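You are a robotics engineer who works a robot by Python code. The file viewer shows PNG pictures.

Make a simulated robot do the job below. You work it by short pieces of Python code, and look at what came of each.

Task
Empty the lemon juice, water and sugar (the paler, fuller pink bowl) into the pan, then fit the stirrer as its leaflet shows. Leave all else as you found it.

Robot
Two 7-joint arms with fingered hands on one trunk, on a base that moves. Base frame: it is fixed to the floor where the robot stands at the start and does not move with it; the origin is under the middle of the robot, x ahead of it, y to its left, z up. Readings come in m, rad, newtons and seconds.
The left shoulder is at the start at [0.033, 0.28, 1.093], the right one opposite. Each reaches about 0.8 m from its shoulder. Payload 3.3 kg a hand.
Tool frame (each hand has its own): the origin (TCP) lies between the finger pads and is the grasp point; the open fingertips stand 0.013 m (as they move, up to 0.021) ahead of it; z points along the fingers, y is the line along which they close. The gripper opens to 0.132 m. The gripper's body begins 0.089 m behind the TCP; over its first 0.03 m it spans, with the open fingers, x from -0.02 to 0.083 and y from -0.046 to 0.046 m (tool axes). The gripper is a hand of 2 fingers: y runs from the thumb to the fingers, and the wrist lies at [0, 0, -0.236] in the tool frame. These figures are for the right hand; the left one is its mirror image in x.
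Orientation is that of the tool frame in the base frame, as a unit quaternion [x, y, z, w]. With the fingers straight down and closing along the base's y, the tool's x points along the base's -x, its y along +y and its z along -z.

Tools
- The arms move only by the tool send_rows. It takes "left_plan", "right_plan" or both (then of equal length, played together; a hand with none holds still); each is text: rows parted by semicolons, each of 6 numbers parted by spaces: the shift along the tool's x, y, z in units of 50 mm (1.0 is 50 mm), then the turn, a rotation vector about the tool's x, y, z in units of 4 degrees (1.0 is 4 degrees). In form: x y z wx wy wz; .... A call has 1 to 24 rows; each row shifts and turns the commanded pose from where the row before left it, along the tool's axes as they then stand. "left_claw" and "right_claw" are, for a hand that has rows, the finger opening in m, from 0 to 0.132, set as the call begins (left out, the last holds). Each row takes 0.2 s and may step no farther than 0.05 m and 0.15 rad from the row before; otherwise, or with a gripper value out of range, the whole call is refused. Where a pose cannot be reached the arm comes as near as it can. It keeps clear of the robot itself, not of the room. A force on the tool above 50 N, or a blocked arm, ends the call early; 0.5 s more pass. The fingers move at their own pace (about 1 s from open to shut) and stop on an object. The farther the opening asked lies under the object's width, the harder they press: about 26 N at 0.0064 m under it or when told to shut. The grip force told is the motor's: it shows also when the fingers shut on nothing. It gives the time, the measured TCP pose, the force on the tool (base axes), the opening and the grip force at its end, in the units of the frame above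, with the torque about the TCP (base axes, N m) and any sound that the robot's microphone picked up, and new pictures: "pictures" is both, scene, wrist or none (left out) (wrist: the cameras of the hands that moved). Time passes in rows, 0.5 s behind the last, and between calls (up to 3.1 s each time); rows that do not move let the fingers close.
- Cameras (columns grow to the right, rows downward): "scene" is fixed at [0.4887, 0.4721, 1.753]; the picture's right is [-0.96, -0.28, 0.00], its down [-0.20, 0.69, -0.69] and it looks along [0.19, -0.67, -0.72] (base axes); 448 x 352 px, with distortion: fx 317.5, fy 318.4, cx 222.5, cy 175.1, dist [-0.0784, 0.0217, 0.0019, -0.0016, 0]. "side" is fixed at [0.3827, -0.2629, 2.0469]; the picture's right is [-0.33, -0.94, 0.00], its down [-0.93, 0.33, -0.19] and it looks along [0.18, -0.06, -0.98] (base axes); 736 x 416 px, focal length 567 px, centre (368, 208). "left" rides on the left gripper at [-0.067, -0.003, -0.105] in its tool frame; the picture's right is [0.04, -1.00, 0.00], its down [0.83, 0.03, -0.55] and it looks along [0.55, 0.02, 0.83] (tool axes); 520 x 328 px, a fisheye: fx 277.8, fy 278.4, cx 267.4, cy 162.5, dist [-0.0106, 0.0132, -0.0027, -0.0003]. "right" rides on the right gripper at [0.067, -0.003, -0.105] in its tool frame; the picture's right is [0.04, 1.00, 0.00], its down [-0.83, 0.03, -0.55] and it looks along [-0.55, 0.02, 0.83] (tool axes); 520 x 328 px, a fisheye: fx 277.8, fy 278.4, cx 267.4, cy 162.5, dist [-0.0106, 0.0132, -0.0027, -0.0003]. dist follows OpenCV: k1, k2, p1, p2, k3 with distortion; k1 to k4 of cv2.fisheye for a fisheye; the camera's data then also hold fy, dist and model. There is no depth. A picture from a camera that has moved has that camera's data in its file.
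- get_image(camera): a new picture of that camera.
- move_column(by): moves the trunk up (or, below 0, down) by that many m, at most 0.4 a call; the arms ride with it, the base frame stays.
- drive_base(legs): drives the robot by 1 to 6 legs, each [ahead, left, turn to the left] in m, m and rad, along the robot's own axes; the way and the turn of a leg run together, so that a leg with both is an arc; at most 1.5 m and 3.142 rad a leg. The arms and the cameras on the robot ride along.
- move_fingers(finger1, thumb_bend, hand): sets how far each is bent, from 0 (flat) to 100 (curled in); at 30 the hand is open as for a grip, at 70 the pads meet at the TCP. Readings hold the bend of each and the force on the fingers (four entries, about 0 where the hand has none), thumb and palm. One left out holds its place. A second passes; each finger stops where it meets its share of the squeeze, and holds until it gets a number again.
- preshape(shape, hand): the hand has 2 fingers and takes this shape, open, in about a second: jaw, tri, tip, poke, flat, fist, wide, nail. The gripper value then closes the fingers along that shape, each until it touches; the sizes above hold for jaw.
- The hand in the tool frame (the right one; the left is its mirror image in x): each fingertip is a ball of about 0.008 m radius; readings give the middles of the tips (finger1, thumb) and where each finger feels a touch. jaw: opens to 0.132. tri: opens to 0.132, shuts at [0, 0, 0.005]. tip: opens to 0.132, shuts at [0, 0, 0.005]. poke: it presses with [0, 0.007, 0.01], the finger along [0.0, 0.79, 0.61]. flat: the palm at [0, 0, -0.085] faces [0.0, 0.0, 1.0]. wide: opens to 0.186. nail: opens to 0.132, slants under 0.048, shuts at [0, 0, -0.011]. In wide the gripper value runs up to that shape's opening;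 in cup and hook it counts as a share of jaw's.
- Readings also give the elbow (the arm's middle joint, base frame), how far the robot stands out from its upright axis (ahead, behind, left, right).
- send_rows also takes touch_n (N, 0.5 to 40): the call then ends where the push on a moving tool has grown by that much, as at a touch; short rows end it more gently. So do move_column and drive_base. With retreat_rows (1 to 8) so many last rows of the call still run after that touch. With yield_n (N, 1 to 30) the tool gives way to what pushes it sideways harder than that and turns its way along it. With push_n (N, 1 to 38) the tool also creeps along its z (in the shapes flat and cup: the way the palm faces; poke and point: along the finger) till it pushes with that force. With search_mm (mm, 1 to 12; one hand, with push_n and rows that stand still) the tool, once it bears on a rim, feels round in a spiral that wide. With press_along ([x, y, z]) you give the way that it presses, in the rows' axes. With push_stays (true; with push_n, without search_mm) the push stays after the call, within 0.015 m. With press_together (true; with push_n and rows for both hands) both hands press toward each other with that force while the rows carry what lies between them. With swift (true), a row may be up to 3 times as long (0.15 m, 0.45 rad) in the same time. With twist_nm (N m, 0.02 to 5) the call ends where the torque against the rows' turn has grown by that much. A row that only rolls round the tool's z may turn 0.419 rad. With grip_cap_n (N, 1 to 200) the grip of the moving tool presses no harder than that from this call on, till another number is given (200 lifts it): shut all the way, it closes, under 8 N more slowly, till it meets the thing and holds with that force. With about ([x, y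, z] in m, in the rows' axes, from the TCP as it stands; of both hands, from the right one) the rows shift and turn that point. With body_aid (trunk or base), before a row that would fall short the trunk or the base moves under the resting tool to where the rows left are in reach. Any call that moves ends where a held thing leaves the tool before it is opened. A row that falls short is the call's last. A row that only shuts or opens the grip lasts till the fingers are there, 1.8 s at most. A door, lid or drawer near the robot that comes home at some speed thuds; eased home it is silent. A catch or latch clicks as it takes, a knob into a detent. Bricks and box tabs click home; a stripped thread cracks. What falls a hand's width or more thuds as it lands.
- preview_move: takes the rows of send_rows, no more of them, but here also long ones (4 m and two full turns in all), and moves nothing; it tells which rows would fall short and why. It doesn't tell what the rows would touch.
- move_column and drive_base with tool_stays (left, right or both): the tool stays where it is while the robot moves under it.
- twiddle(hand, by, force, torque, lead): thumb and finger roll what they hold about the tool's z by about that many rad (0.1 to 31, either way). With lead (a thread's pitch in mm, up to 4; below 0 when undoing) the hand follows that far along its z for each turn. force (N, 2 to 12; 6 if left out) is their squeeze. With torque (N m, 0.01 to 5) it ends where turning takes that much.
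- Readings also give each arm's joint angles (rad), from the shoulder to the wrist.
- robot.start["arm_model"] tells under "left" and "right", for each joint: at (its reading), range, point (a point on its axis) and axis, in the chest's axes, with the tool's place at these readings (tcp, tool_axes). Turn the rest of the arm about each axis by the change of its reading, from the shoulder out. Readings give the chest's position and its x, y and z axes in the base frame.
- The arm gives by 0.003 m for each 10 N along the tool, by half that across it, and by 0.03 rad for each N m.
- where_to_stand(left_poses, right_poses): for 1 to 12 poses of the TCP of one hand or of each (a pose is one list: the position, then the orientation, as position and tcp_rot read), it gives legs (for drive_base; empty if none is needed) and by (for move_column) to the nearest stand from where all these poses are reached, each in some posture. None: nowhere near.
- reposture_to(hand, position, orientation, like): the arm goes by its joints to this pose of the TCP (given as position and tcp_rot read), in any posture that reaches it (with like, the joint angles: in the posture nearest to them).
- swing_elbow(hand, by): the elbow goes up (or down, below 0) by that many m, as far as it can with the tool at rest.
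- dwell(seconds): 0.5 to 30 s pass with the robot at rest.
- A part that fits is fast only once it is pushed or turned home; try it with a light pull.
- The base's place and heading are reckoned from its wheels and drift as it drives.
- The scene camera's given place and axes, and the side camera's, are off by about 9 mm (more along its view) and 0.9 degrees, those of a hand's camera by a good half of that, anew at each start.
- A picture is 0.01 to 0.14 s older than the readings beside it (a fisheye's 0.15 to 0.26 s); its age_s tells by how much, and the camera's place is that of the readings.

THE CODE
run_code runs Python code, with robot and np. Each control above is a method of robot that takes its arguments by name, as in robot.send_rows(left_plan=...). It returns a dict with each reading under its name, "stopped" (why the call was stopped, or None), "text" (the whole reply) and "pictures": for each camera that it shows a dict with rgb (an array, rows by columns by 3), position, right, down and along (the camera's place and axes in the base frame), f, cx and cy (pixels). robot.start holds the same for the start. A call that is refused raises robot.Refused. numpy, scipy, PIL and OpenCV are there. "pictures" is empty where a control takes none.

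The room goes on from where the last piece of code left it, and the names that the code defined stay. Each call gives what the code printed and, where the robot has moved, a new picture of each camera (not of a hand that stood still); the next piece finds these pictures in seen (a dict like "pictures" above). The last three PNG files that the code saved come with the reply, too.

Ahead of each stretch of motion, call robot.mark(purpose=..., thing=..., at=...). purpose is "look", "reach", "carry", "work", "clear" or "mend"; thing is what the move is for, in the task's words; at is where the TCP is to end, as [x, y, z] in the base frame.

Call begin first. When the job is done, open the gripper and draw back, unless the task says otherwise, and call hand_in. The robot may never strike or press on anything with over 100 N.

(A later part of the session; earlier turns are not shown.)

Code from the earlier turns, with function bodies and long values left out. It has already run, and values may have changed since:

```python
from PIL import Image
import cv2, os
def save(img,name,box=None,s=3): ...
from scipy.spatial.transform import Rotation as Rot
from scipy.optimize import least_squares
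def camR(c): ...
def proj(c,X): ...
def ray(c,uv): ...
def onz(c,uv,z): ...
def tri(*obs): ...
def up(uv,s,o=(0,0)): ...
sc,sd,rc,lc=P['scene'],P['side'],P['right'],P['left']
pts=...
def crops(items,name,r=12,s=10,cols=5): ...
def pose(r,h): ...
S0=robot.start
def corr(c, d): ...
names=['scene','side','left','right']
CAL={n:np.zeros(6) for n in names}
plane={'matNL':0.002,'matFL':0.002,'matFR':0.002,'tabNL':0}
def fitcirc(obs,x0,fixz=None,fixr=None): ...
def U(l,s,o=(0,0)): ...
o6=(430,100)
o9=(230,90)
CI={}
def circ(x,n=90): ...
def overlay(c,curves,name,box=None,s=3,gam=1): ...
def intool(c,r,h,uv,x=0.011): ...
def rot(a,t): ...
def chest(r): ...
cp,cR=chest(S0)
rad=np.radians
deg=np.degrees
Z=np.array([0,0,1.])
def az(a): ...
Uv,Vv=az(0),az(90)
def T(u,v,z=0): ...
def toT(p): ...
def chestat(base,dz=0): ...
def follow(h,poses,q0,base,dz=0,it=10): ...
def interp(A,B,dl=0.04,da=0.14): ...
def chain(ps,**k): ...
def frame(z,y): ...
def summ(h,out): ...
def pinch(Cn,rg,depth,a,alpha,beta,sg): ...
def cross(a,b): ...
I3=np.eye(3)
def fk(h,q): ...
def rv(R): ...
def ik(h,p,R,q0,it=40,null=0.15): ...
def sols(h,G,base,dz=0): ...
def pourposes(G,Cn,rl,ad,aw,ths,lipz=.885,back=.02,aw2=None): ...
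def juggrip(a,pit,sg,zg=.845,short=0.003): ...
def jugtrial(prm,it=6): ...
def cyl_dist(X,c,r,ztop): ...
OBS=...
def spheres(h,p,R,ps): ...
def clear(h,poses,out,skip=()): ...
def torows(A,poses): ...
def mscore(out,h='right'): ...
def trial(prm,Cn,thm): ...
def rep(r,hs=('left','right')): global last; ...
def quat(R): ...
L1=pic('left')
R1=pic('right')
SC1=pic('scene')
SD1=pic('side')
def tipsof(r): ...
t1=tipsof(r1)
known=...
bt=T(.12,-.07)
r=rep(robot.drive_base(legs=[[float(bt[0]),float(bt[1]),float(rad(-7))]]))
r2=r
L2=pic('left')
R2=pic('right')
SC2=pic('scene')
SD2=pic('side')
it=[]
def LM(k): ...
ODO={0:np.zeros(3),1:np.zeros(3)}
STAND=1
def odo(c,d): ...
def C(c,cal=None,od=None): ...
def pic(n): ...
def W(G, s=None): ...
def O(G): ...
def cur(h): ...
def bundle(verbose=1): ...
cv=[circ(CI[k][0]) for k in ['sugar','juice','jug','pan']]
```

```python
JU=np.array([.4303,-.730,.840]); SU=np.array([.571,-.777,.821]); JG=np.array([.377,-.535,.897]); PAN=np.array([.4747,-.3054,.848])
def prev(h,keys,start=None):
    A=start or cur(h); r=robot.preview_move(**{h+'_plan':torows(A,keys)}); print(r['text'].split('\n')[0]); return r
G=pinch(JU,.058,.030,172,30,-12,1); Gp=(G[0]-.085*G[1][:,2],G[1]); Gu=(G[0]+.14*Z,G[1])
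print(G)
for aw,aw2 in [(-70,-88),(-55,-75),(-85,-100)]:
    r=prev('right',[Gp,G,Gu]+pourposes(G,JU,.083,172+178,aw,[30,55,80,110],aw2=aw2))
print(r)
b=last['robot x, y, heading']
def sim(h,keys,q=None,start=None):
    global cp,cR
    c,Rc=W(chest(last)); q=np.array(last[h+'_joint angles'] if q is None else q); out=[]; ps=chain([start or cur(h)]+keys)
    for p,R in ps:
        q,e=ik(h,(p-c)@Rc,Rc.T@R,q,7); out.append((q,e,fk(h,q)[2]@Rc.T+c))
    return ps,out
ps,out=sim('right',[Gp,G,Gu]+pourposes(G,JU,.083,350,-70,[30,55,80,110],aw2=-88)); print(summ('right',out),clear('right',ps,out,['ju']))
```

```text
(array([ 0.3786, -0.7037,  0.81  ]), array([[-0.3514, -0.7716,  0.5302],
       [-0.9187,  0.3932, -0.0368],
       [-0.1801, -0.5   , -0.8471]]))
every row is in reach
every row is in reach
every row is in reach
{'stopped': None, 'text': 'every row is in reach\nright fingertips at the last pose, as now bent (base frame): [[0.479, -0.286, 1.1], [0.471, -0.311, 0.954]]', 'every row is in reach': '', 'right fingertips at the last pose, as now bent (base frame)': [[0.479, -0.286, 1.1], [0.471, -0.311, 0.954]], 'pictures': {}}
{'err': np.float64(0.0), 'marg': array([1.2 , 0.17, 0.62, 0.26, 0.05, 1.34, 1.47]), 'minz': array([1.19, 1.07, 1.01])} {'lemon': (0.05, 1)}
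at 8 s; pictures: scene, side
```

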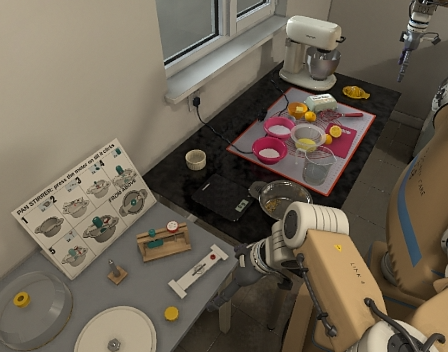

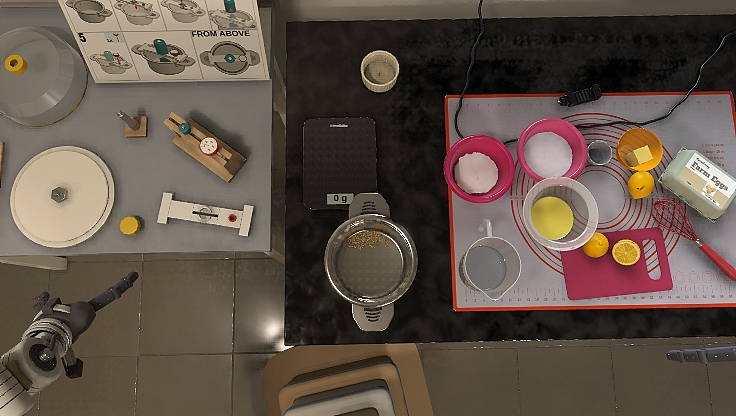

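```python
def smooth(A,keys,v=.2,w=.6,blend=.5):
    ks=[A]+[k[:2] for k in keys]; ts=[0]
    for (a,b),k in zip(zip(ks[:-1],ks[1:]),keys):
        vv,ww=(k[2],k[3]) if len(k)>2 else (v,w)
        ts.append(ts[-1]+max(np.linalg.norm(b[0]-a[0])/vv,np.linalg.norm(rv(b[1]@a[1].T))/ww,1e-3))
    Ttot=ts[-1]+blend; n=int(np.ceil(Ttot/.2-1e-6)); dt=Ttot/n
    from scipy.spatial.transform import Slerp
    sl=Slerp(ts,Rot.from_matrix([k[1] for k in ks])); Pp=np.array([k[0] for k in ks]); o=[]
    off=np.linspace(-blend,0,15); wt=np.hanning(17)[1:-1]; wt/=wt.sum()
    for i in range(1,n+1):
        tt=np.clip(i*dt+off,0,ts[-1]); p=np.array([np.interp(tt,ts,Pp[:,j])@wt for j in range(3)])
        o.append((p,sl(tt).mean(wt).as_matrix()))
    return o
def go(h,keys,claw=None,v=.2,w=.6,blend=.5,start=None,hold=0,dry=False,**kw):
    A=start or cur(h); ps=smooth(A,keys,v,w,blend); ps+=[ps[-1]]*hold
    if dry: print('rows',len(ps)); return ps
    n=int(np.ceil(len(ps)/24)); m=int(np.ceil(len(ps)/n))
    for i in range(n):
        seg=ps[i*m:(i+1)*m]; a={h+'_plan':torows(A,seg)}
        if claw is not None and i==0: a[h+'_claw']=claw
        r=robot.send_rows(**a,**kw); A=seg[-1]; rep(r,[h]); CMD[h]=A
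        if r['stopped']: print(r['text']); break
    p,R=cur(h); print('  rows',len(ps),'err mm',np.round((p-ps[-1][0])*1000,1),'deg',np.round(deg(rv(R@ps[-1][1].T)),2))
    ex=[l for l in r['text'].split('\n') if not l.startswith(('left_','right_','clock','trunk travel','robot x','stands','chest'))]
    if ex: print('  ',ex)
    return r
CMD={}
def mark(pu,th,p): robot.mark(purpose=pu,thing=th,at=[round(float(x),4) for x in O((np.array(p),I3))[0]])
for be in [0,-6]:
    G=pinch(JU,.058,.030,172,30,be,1); Gp=(G[0]-.085*G[1][:,2],G[1]); Gu=(G[0]+.14*Z,G[1])
    r=prev('right',[Gp,G,Gu]+pourposes(G,JU,.083,172+180,-70,[30,55,80,110],aw2=-88))
G=pinch(JU,.058,.030,172,30,-4,1); Gp=(G[0]-.085*G[1][:,2],G[1])
mark('reach','lemon juice bowl',Gp[0])
r=go('right',[Gp],claw=.04,v=.22)
print(r['right_fingertips'],r['right_bend'])
R3=pic('right'); overlay(R3,[circ([*JU,.083])],'a.png',None,3)
SC3=pic('scene'); overlay(SC3,[],'b.png',(270,70,400,200),8,.8)
```

```text
right hand would fall short: row 4 (row 4: the arm would meet the robot's body; short by 0.006 m and 0.017 rad; another posture of the arm reaches the last pose; with body_aid the robot looks for a place from which the rows are in reach)
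every row is in reach
t 11.8 stopped: None base [0.0866, -0.1078, -0.125] chest [0.0893, -0.1077, 1.2927]
  right [0.3373, -0.6885, 0.8841] [-0.512, 0.818, -0.203, 0.165] F [-0.3, -0.6, 0.4] T [-0.01, 0.06, 0.0] w 0.0407 gf 0.0 q [0.372, 1.639, -1.166, 1.934, -0.267, -0.387, -1.168]
  rows 14 err mm [-0.7 -0.7  0.7] deg [ 0.05 -0.12  0.02]
   ["right joints allow a turn about the tool's z of: [4.189, -1.745]"]
[[-0.0001, 0.0279, 0.0043], [-0.0002, -0.0287, 0.0038]] [58.0, 57.0]
at 12 s; pictures: scene, right, side, a.png, b.png
```

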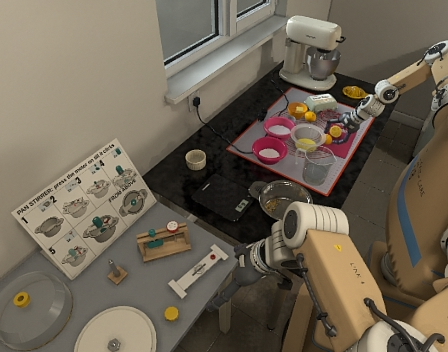

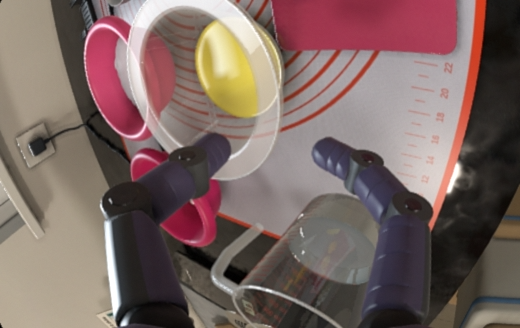

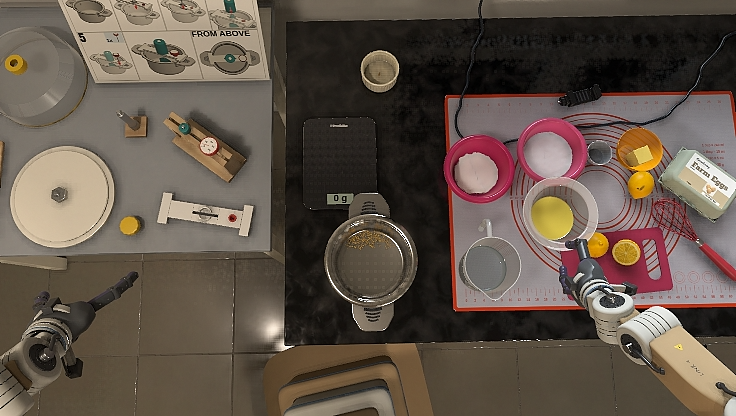

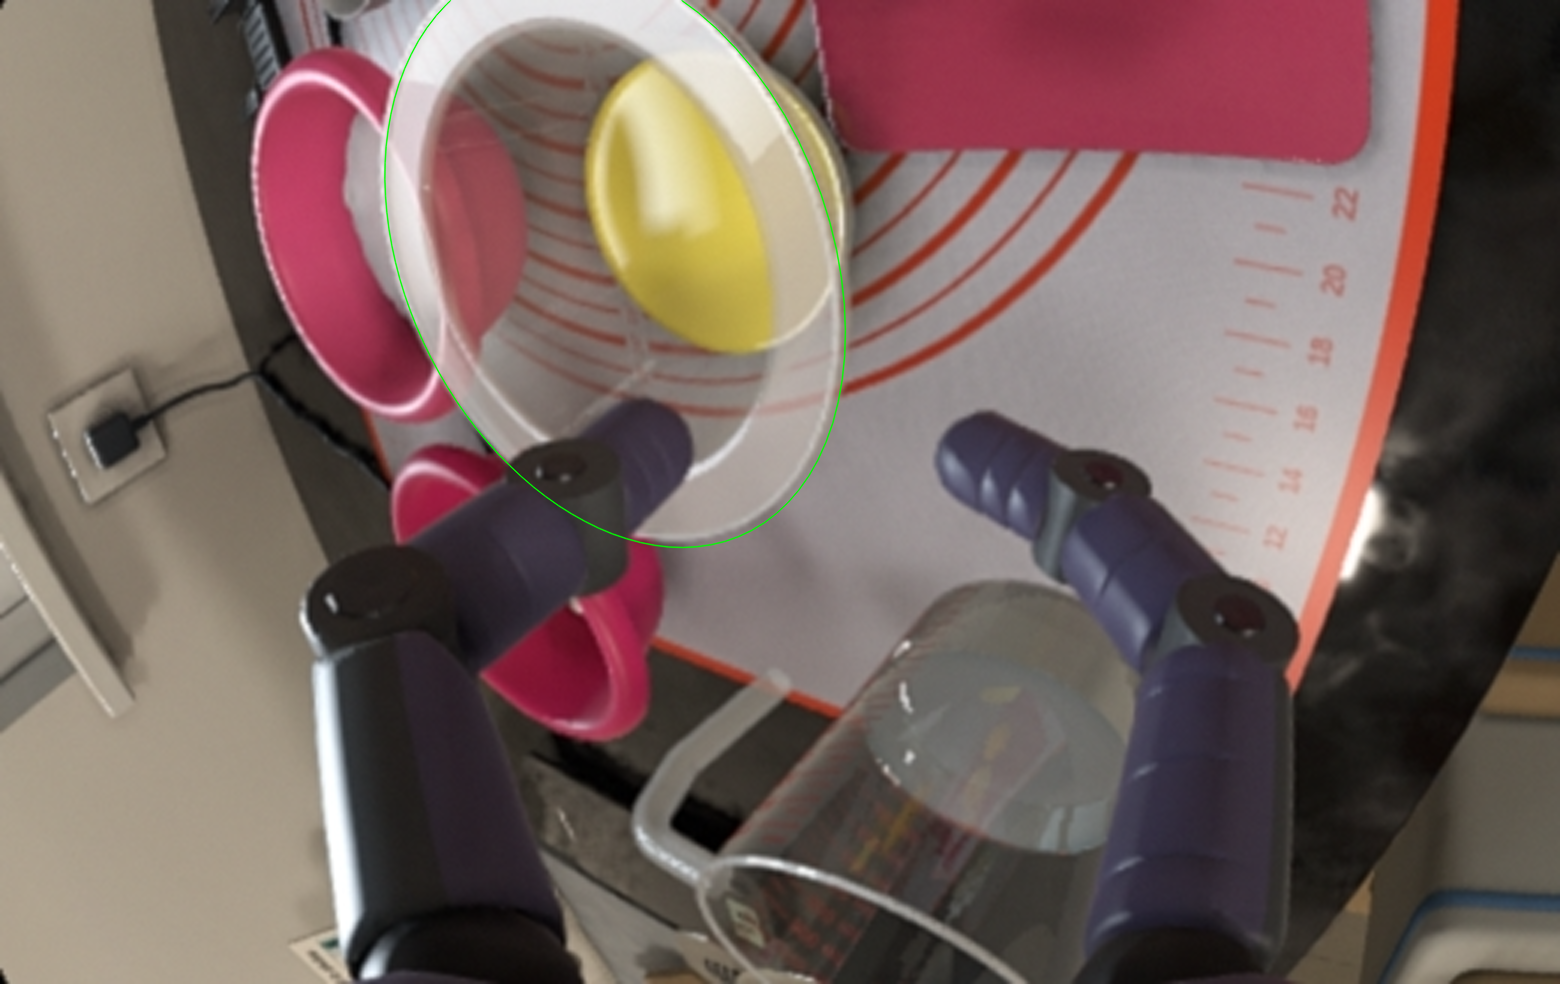

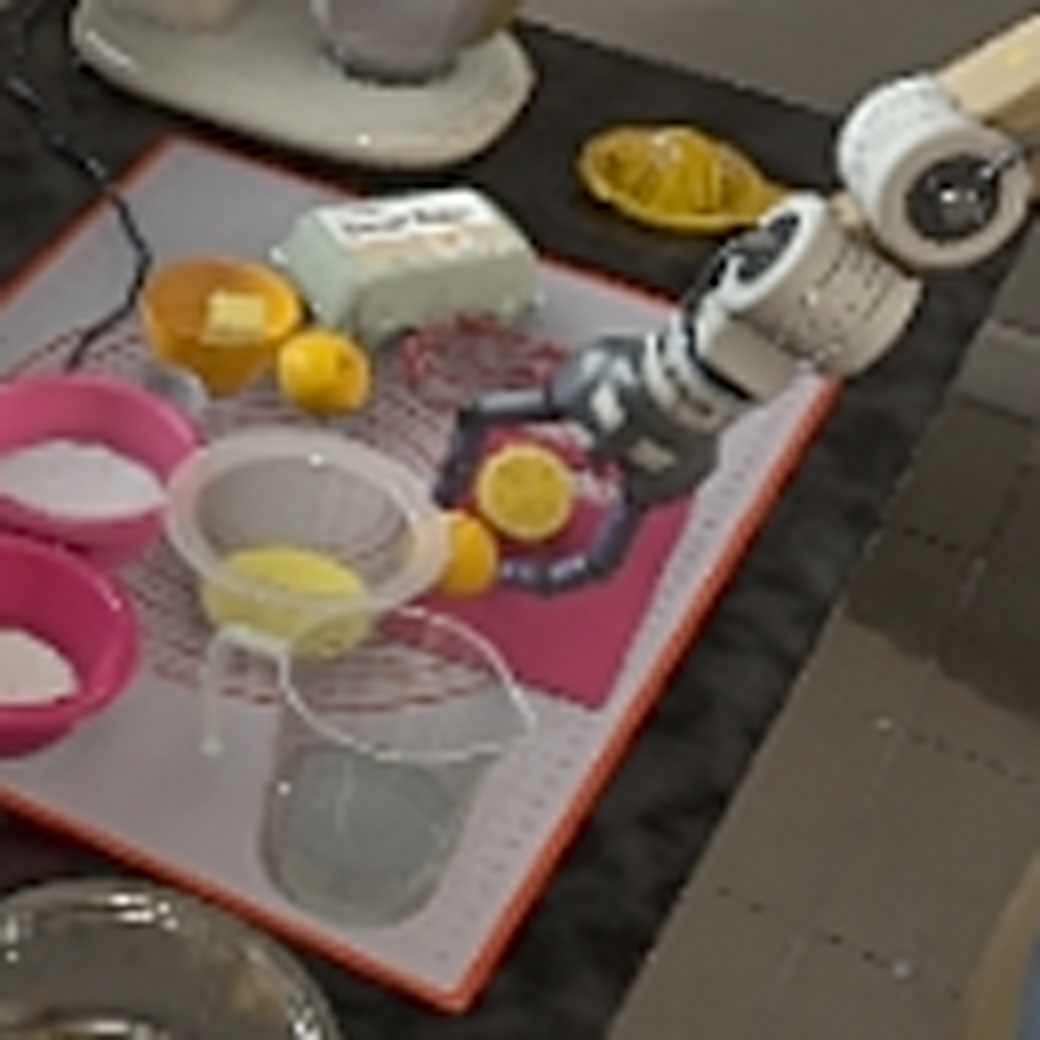

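```python
def intool(c,G,uv,x=0.011):
    p,R=G; cc=C(c); o=(cc['position']-p)@R; d=ray(cc,uv)@R
    return o+d*(x-o[0])/d[0]
for uv in [(1103,475),(1237,615),(560,466),(375,595)]: print(uv,intool(R3,cur('right'),up(uv,3)))
for uv in [(985,457),(645,447),(1195,950),(455,930)]: print(uv,intool(R3,cur('right'),up(uv,3),0))
for uv in [(1268,497),(1300,635),(350,460),(335,597)]: print('open',uv,intool(rc,pose(S0,'right'),up(uv,3)))
inner=fitcirc([(R3,U([(550,17),(422,190),(776,300),(690,477),(470,370),(700,110),(745,425)],3)),(sd,U([(952,690),(780,513),(790,855),(900,570)],6,o6)),(R2,U([(158,370),(305,247),(452,370),(300,493)],5,(220,100)))],[.43,-.73,.84,.064])
outer=fitcirc([(R3,U([(385,180),(843,320),(680,546),(470,420),(780,110),(800,470),(420,35)],3)),(sd,U([(557,680),(780,460),(1012,690),(790,908)],6,o6)),(R2,U([(114,375),(312,211),(503,370),(305,530)],5,(220,100))),(sc,U([(545,400),(700,303),(872,420),(720,512)],9,o9))],[.43,-.73,.84,.083])
surf=fitcirc([(R3,U([(587,180),(740,354),(680,52),(620,275),(838,230)],3)),(sd,U([(608,690),(725,576),(862,710),(740,840),(650,600),(820,815)],6,o6)),(R2,U([(190,305),(300,393),(410,300)],5,(220,100)))],[.43,-.73,.78,.05])
print(inner,outer,surf)
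save(R3,'a.png',(120,0,300,200),6)
```

```text
(1103, 475) [ 0.011   0.0397 -0.0201]
(1237, 615) [ 0.011   0.0479 -0.05  ]
(560, 466) [ 0.011  -0.0347 -0.0232]
(375, 595) [ 0.011  -0.0497 -0.0515]
(985, 457) [0.     0.0283 0.0024]
(645, 447) [ 0.     -0.0278  0.0014]
(1195, 950) [ 0.      0.0343 -0.0853]
(455, 930) [ 0.     -0.0328 -0.0839]
open (1268, 497) [ 0.011   0.0686 -0.0234]
open (1300, 635) [ 0.011   0.058  -0.0535]
open (350, 460) [ 0.011  -0.0673 -0.0212]
open (335, 597) [ 0.011  -0.0546 -0.0512]
(array([ 0.4286, -0.7321,  0.8392,  0.0644]), np.float64(1.0514522994647535)) (array([ 0.431 , -0.731 ,  0.8395,  0.0829]), np.float64(0.5681657855290388)) (array([ 0.4304, -0.7325,  0.7773,  0.0499]), np.float64(0.7002555371307119))
at 12 s; pictures: a.png
```

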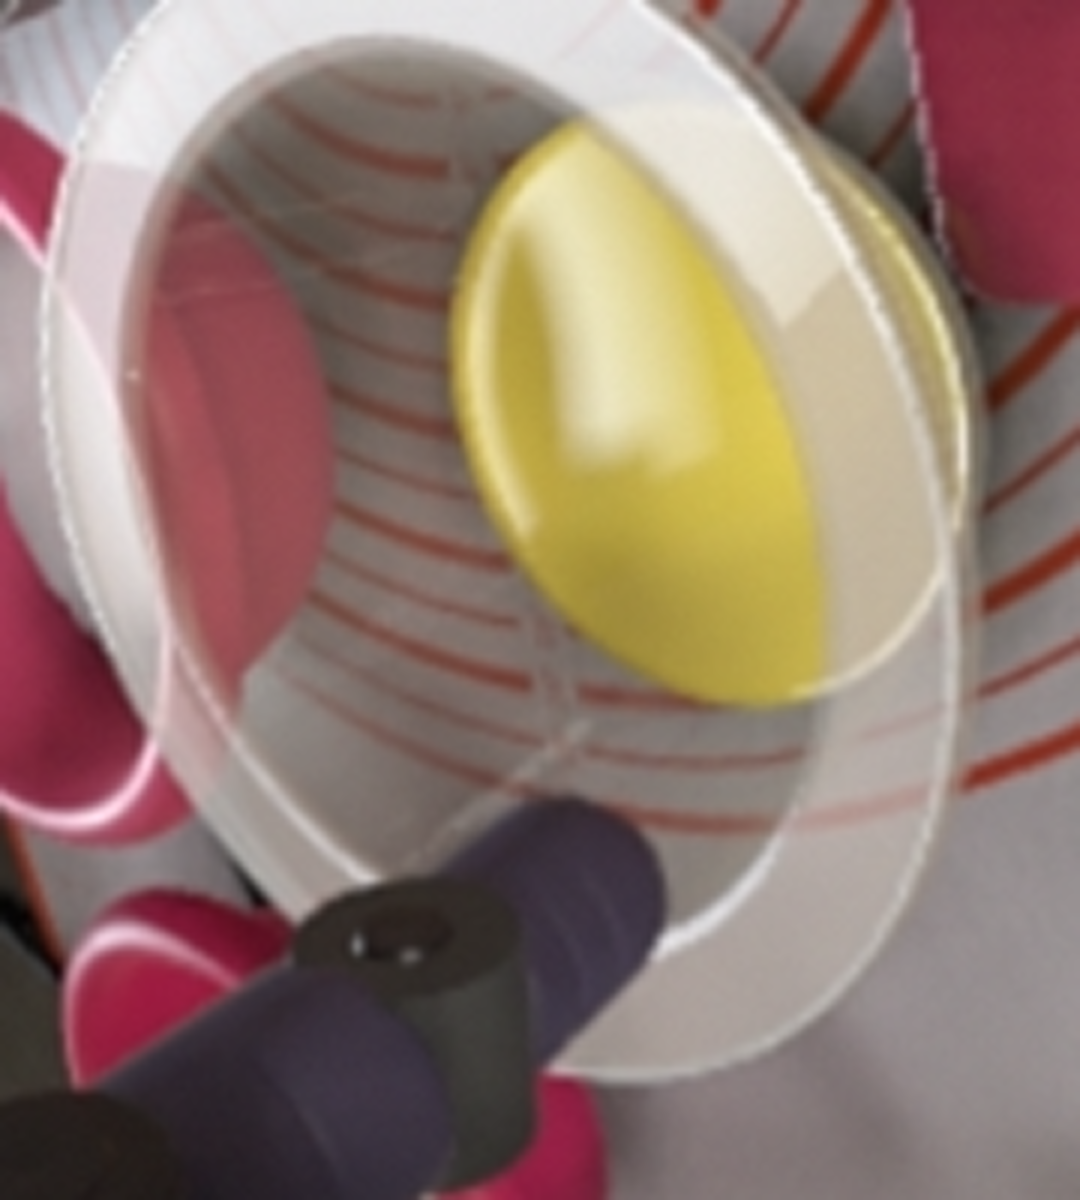

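```python
JU=np.array([.430,-.7315,.8395])
G=pinch(JU,.0636,.0125,172,27,-6,1); Gu=(G[0]+.14*Z,G[1])
r=prev('right',[G,Gu]+pourposes(G,JU,.083,172+180,-70,[30,55,80,110],aw2=-88))
if 'every' in r['text']:
    mark('reach','lemon juice bowl',G[0])
    r=go('right',[G],v=.09,blend=.4)
    R4=pic('right'); overlay(R4,[circ([*JU,.083]),circ([*JU,.0644])],'a.png',None,3)
```

```text
every row is in reach
t 13.2 stopped: None base [0.0866, -0.1078, -0.125] chest [0.0897, -0.1079, 1.2927]
  right [0.3739, -0.6981, 0.8261] [-0.518, 0.821, -0.172, 0.166] F [0.6, -0.2, -0.2] T [0.02, -0.02, 0.02] w 0.0407 gf 0.0 q [0.421, 1.393, -1.115, 1.6, -0.387, -0.26, -1.264]
  rows 6 err mm [ 0.7  2.6 -0.9] deg [ 0.05 -0.07  0.06]
   ["right joints allow a turn about the tool's z of: [4.363, -1.745]"]
at 13 s; pictures: scene, right, side, a.png
```

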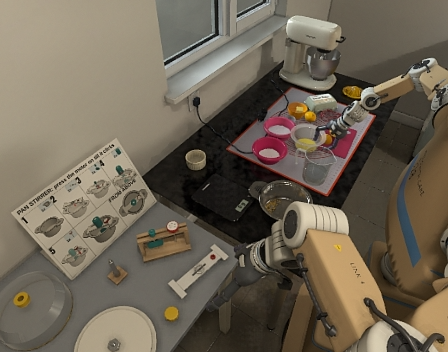

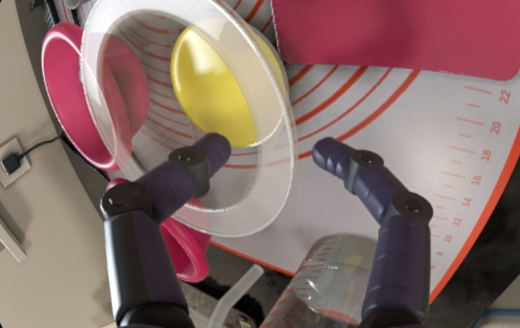

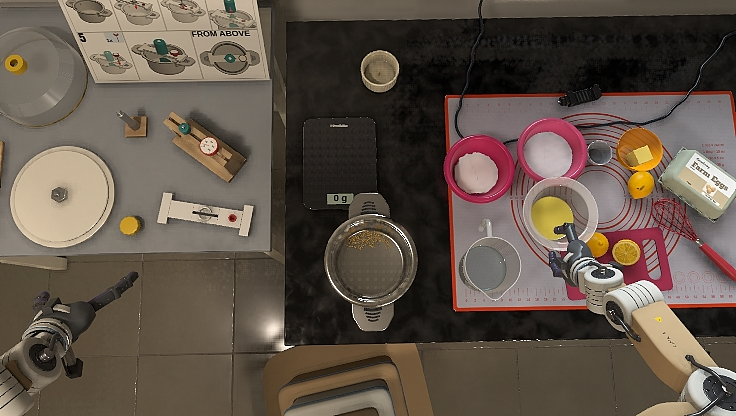

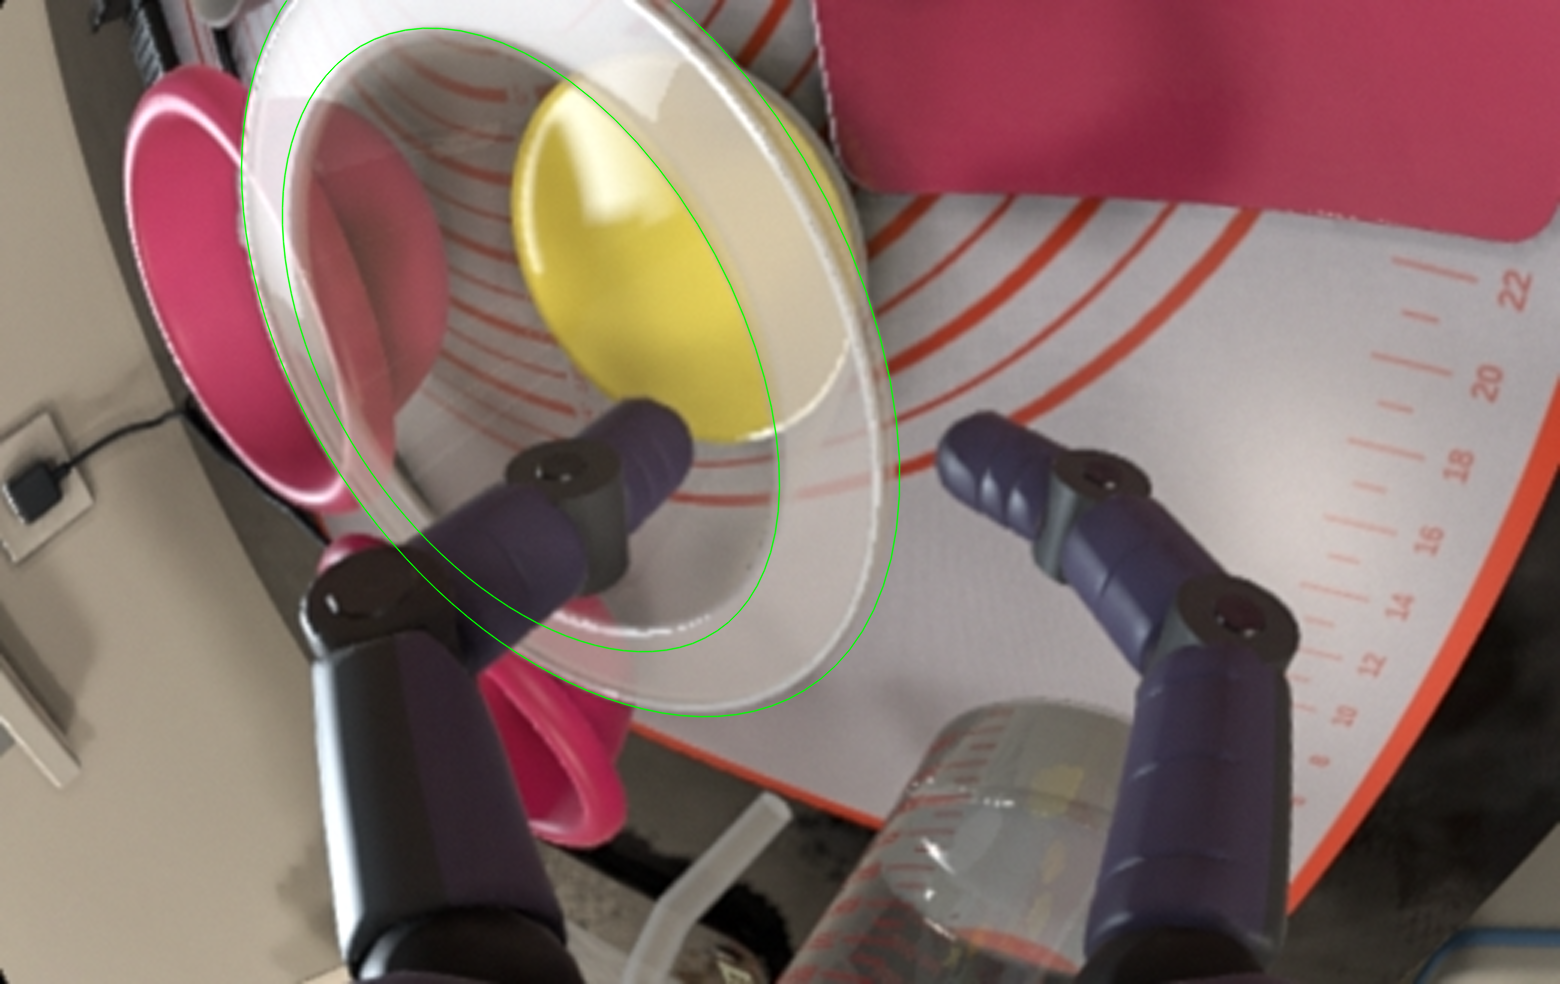

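```python
def still(h,claw=None,n=1,**kw):
    a={h+'_plan':'; '.join(['0 0 0 0 0 0']*n)}
    if claw is not None: a[h+'_claw']=claw
    r=robot.send_rows(**a,**kw); rep(r,[h]); print('  ',r[h+'_finger forces'],r[h+'_fingertips'],[l for l in r['text'].split('\n') if not l.startswith(('left_','right_','clock','trunk travel','robot x','stands','chest'))]); return r
r=still('right',0.0)
GJ=cur('right'); R5=pic('right'); overlay(R5,[circ([*JU,.083]),circ([*JU,.0644])],'a.png',None,3)
```

```text
t 15.7 stopped: None base [0.0866, -0.1078, -0.125] chest [0.0897, -0.108, 1.2927]
  right [0.3734, -0.6981, 0.8258] [-0.518, 0.821, -0.172, 0.164] F [0.1, -0.7, -0.2] T [0.04, 0.08, 0.01] w 0.0034 gf 26.7 q [0.421, 1.393, -1.115, 1.6, -0.391, -0.262, -1.262]
   [21.6, 0.0, 0.0, 0.0, 21.4, 0.1] [[0.0, 0.0038, 0.0032], [-0.0001, -0.0091, 0.0047]] ["right joints allow a turn about the tool's z of: [4.363, -1.745]"]
at 16 s; pictures: scene, right, side, a.png
```

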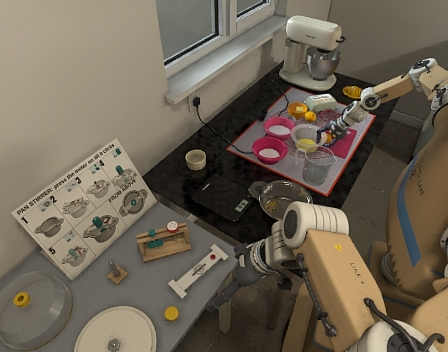

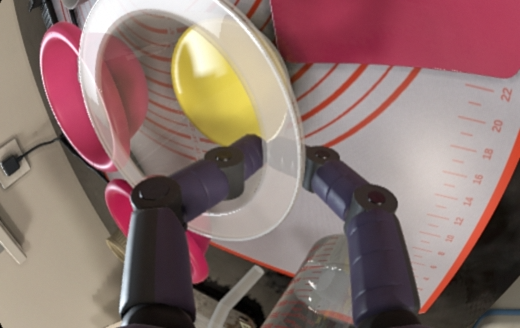

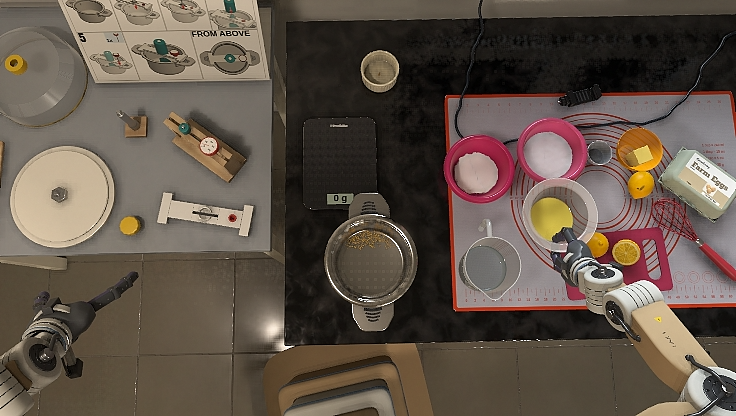

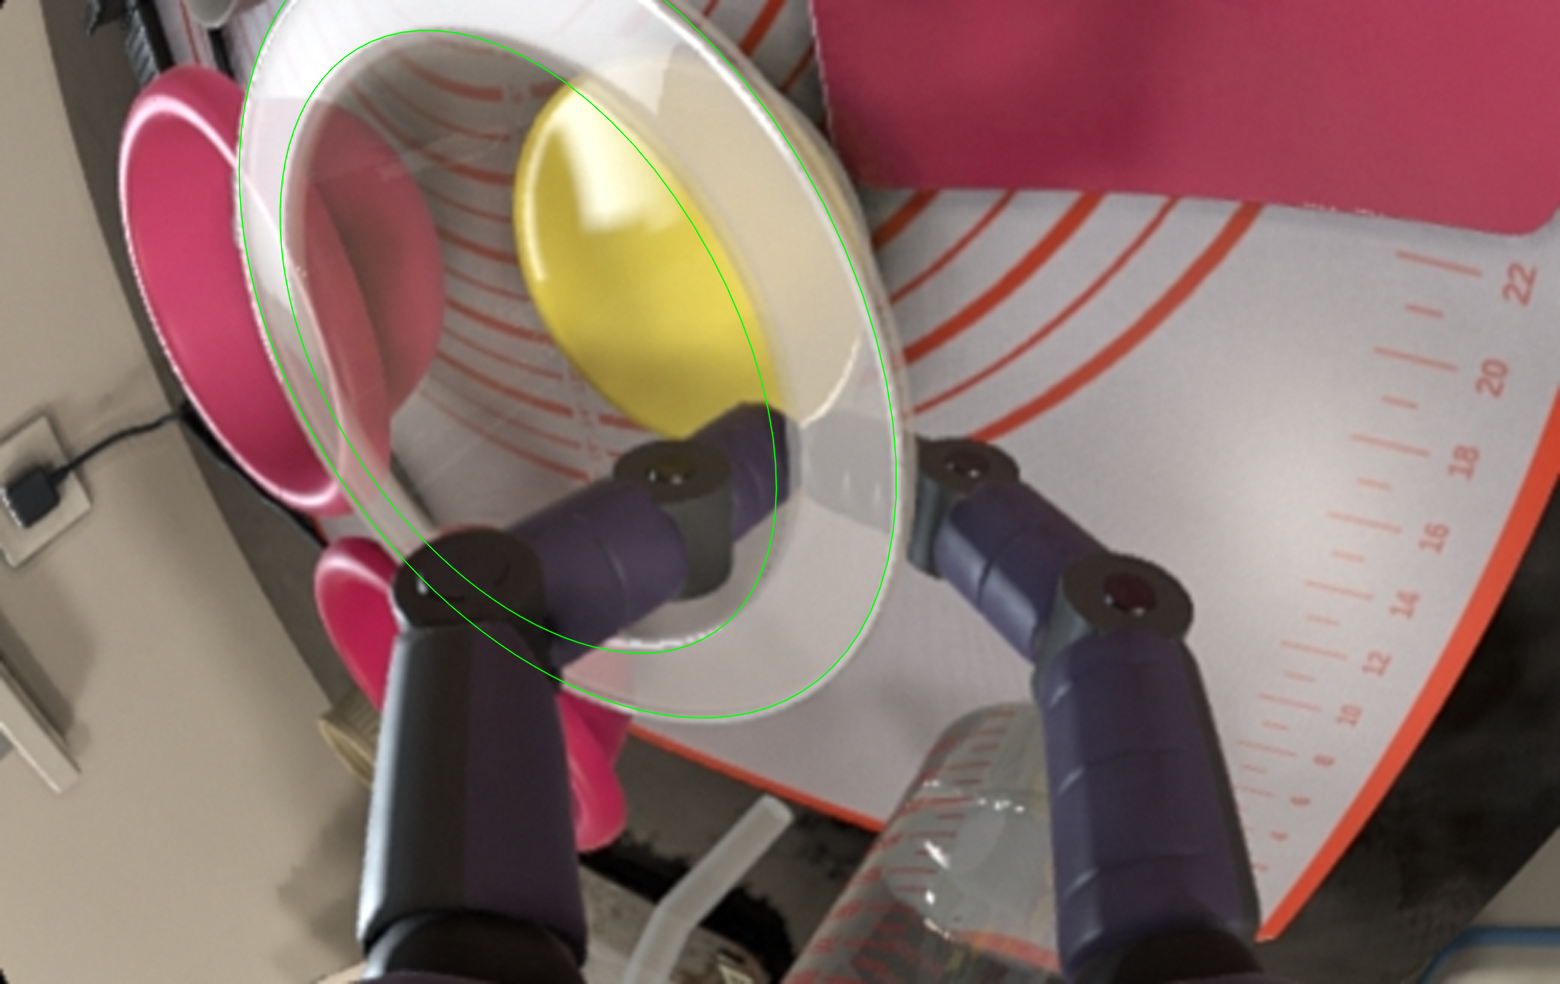

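```python
Gu=(GJ[0]+.165*Z+.005*az(180),GJ[1])
mark('carry','lemon juice',Gu[0])
r=go('right',[(GJ[0]+.025*Z+.003*az(180),GJ[1],.06,.5),Gu],v=.14,blend=.5)
print(r['right_finger forces'],r['right_fingertips'])
def carried(X,G0,G1): return (np.atleast_2d(X)-G0[0])@G0[1]@G1[1].T+G1[0]
JU2=JU+.002*az(172)
R6=pic('right'); cv=[carried(circ([*JU2,.083]),GJ,cur('right')),carried(circ([*JU2,.0644]),GJ,cur('right'))]
overlay(R6,cv,'a.png',None,3); overlay(pic('scene'),cv,'b.png',(260,50,400,200),6)
```

```text
t 18.0 stopped: None base [0.0866, -0.1078, -0.125] chest [0.0896, -0.1081, 1.2927]
  right [0.3676, -0.6989, 0.991] [-0.518, 0.821, -0.172, 0.164] F [0.0, 0.4, -0.7] T [0.08, 0.05, -0.02] w 0.0036 gf 25.8 q [0.6, 1.73, -0.867, 1.965, -0.827, -0.168, -0.991]
  rows 10 err mm [-1.1 -2.4  0.2] deg [-0. -0. -0.]
   ["right joints allow a turn about the tool's z of: [4.014, -1.92]"]
[22.0, 0.0, 0.0, 0.0, 21.7, 0.0] [[-0.0002, 0.0028, 0.0025], [-0.0001, -0.0091, 0.0047]]
at 18 s; pictures: scene, right, side, a.png, b.png
```

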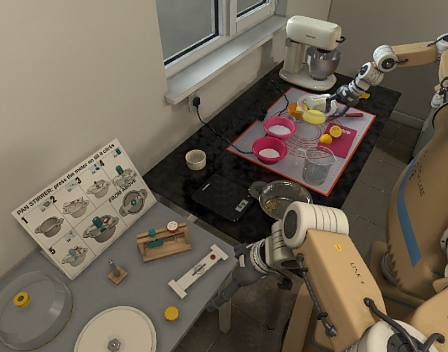

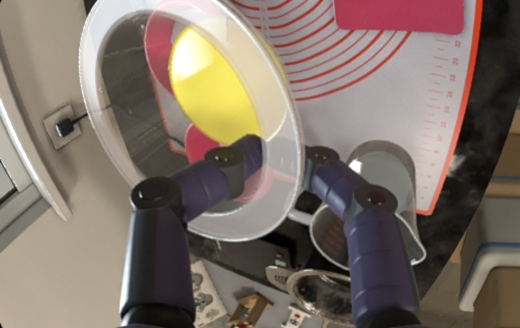

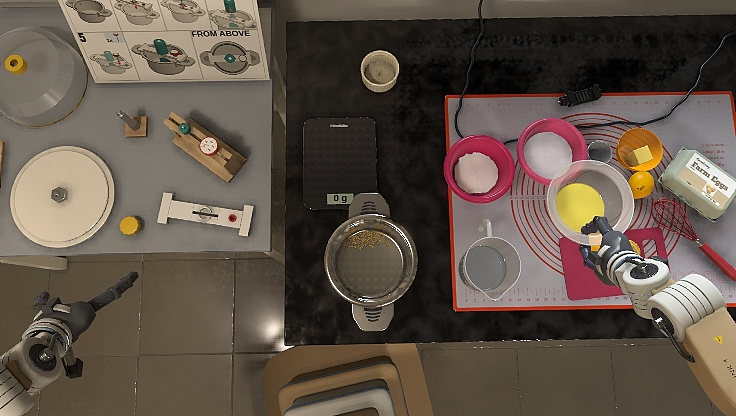

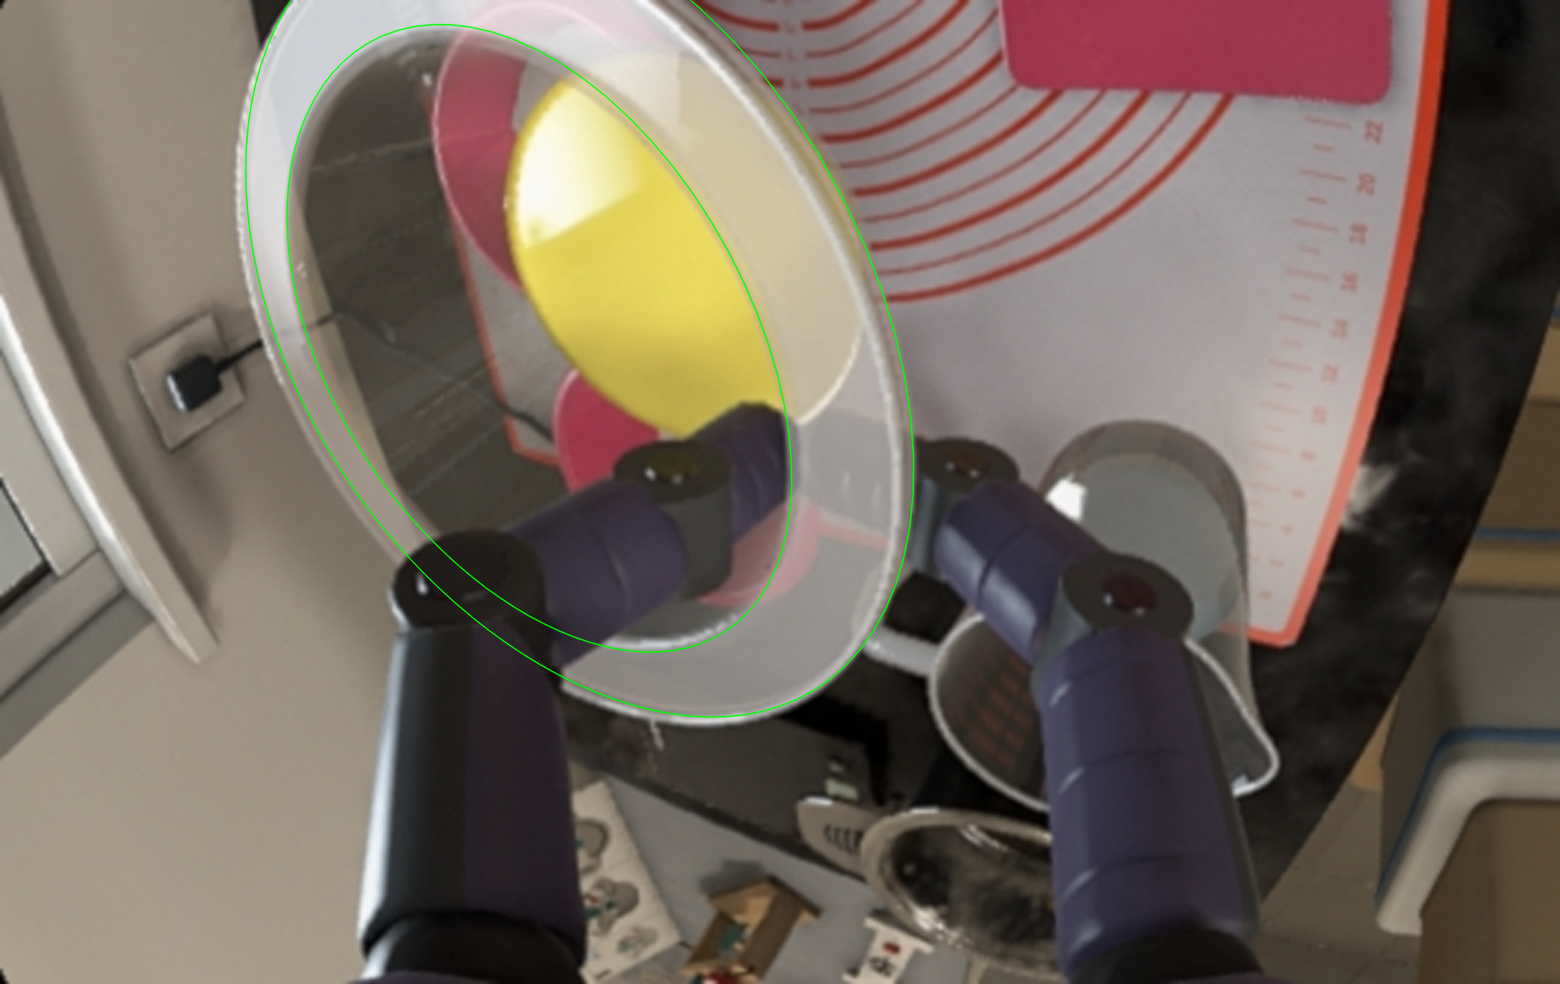

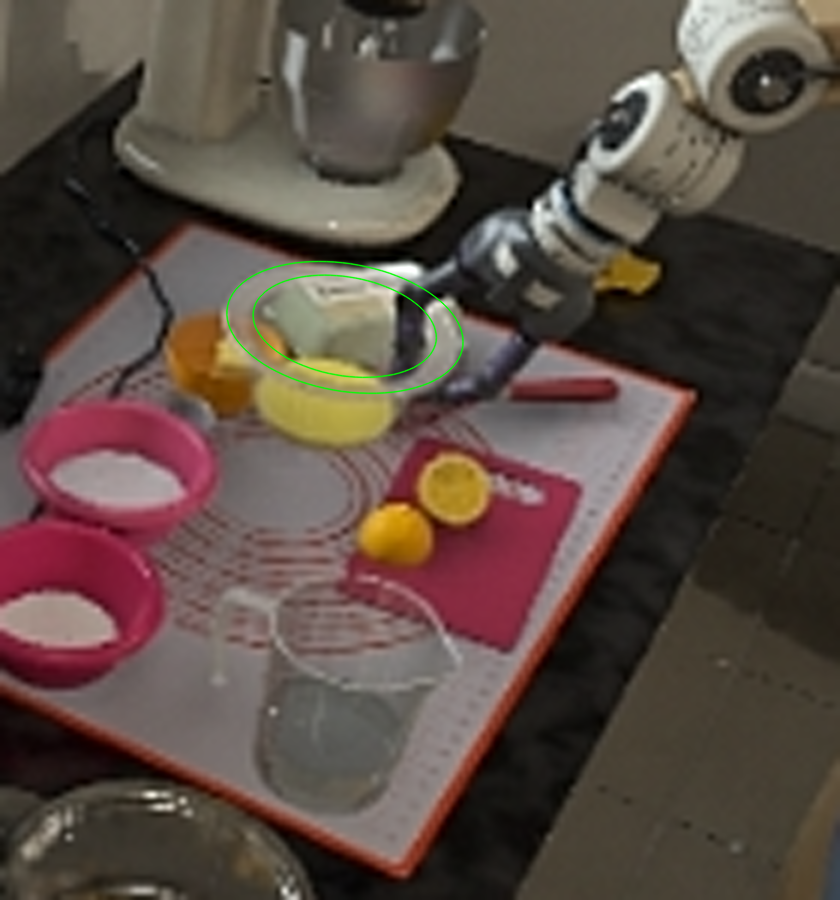

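```python
def cloud(Cn,prof):
    return np.vstack([circ([Cn[0],Cn[1],Cn[2]-d,r],25) for r,d in prof])
OBS.update({'jug':(JG,.06,.899),'jugh':(JG+.08*Uv,.015,.887),'pan':(PAN,.1,.85),'panh1':(PAN+.115*Uv,.045,.85),'panh2':(PAN-.115*Uv,.045,.85),'su':(SU,.08,.827),'ju':(JU,.083,.842),'dark':([.588,-.606],.08,.829)})
def cclear(cl,G0,ps,skip=()):
    d={}
    for i,G1 in enumerate(ps):
        X=carried(cl,G0,G1)
        for k,(c,rr,zt) in OBS.items():
            if k in skip: continue
            v=cyl_dist(X,c,rr,zt).min()
            if k not in d or v<d[k][0]: d[k]=(round(float(v),3),i)
    return {k:v for k,v in d.items() if v[0]<.06}
clJ=cloud(JU2,[(.083,0),(.056,.04),(.048,.074),(.03,.078)])
ths=[30,45,60,75,90,108]
PP=pourposes(GJ,JU2,.083,352,-70,ths,lipz=.876,back=.02,aw2=-86)
A=cur('right'); mid=interp(A,PP[0],dl=10,da=10)[0]
w=rv(PP[0][1]@A[1].T); mid=(A[0]+(PP[0][0]-A[0])*.62+np.array([0.015,0,0]),Rot.from_rotvec(w*.62).as_matrix()@A[1]); mid[0][2]=1.015
k1=[mid,PP[0]]
ps=go('right',k1,v=.16,w=.5,blend=.8,dry=True)
print(cclear(clJ,GJ,ps,['ju']),cclear(clJ,GJ,PP,['ju']))
prev('right',ps); prev('right',k1+PP[1:])
ps2,out=sim('right',k1+PP[1:]); print(summ('right',out),clear('right',ps2,out,['ju']))
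print([round(deg(np.arccos((G1[1]@GJ[1].T)[2,2]))) for G1 in ps])
```

```text
rows 22
{'jug': (0.027, 8), 'jugh': (0.037, 8), 'pan': (0.022, 21), 'panh2': (0.049, 18)} {'pan': (0.022, 0), 'panh1': (0.05, 5), 'panh2': (0.045, 3)}
every row is in reach
every row is in reach
{'err': np.float64(0.0), 'marg': array([1.05, 0.23, 0.61, 0.29, 0.03, 1.33, 1.58]), 'minz': array([1.18, 1.09, 1.06])} {}
[0, 1, 2, 3, 5, 7, 9, 10, 12, 14, 16, 17, 19, 21, 22, 24, 25, 27, 28, 30, 30, 30]
at 18 s; pictures: scene, side
```

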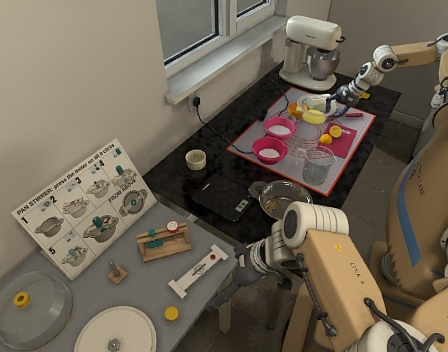

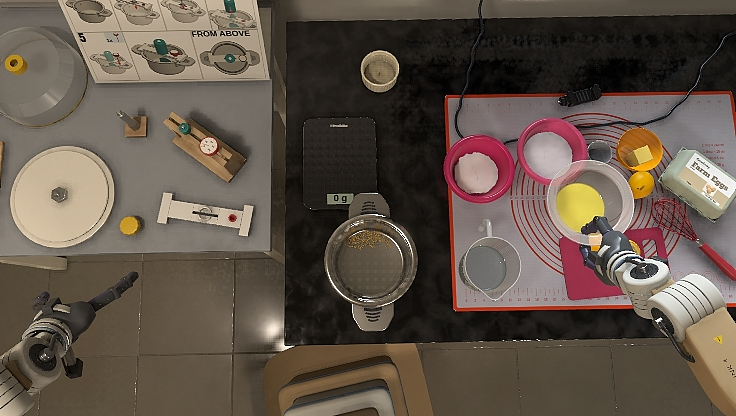

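```python
mark('carry','lemon juice',PP[0][0])
r=go('right',k1,v=.16,w=.5,blend=.8)
cv=[carried(circ([*JU2,.083]),GJ,cur('right')),circ([*PAN,.1])]
overlay(pic('right'),cv,'a.png',None,2); overlay(pic('side'),cv,'b.png',(250,150,500,380),4)
```

```text
t 23.5 stopped: None base [0.0866, -0.1078, -0.125] chest [0.0911, -0.105, 1.2949]
  right [0.4742, -0.1498, 0.9794] [-0.007, 0.998, 0.027, 0.052] F [0.2, -0.3, -2.2] T [0.09, -0.02, 0.0] w 0.0028 gf 25.5 q [1.742, -0.161, -1.864, 1.368, -1.216, 0.124, 1.41]
  rows 22 err mm [ 0.1  0.7 -0.4] deg [-0.02 -0.08 -0.12]
   ["right joints allow a turn about the tool's z of: [1.745, -2.094]"]
at 24 s; pictures: scene, right, side, a.png, b.png
```

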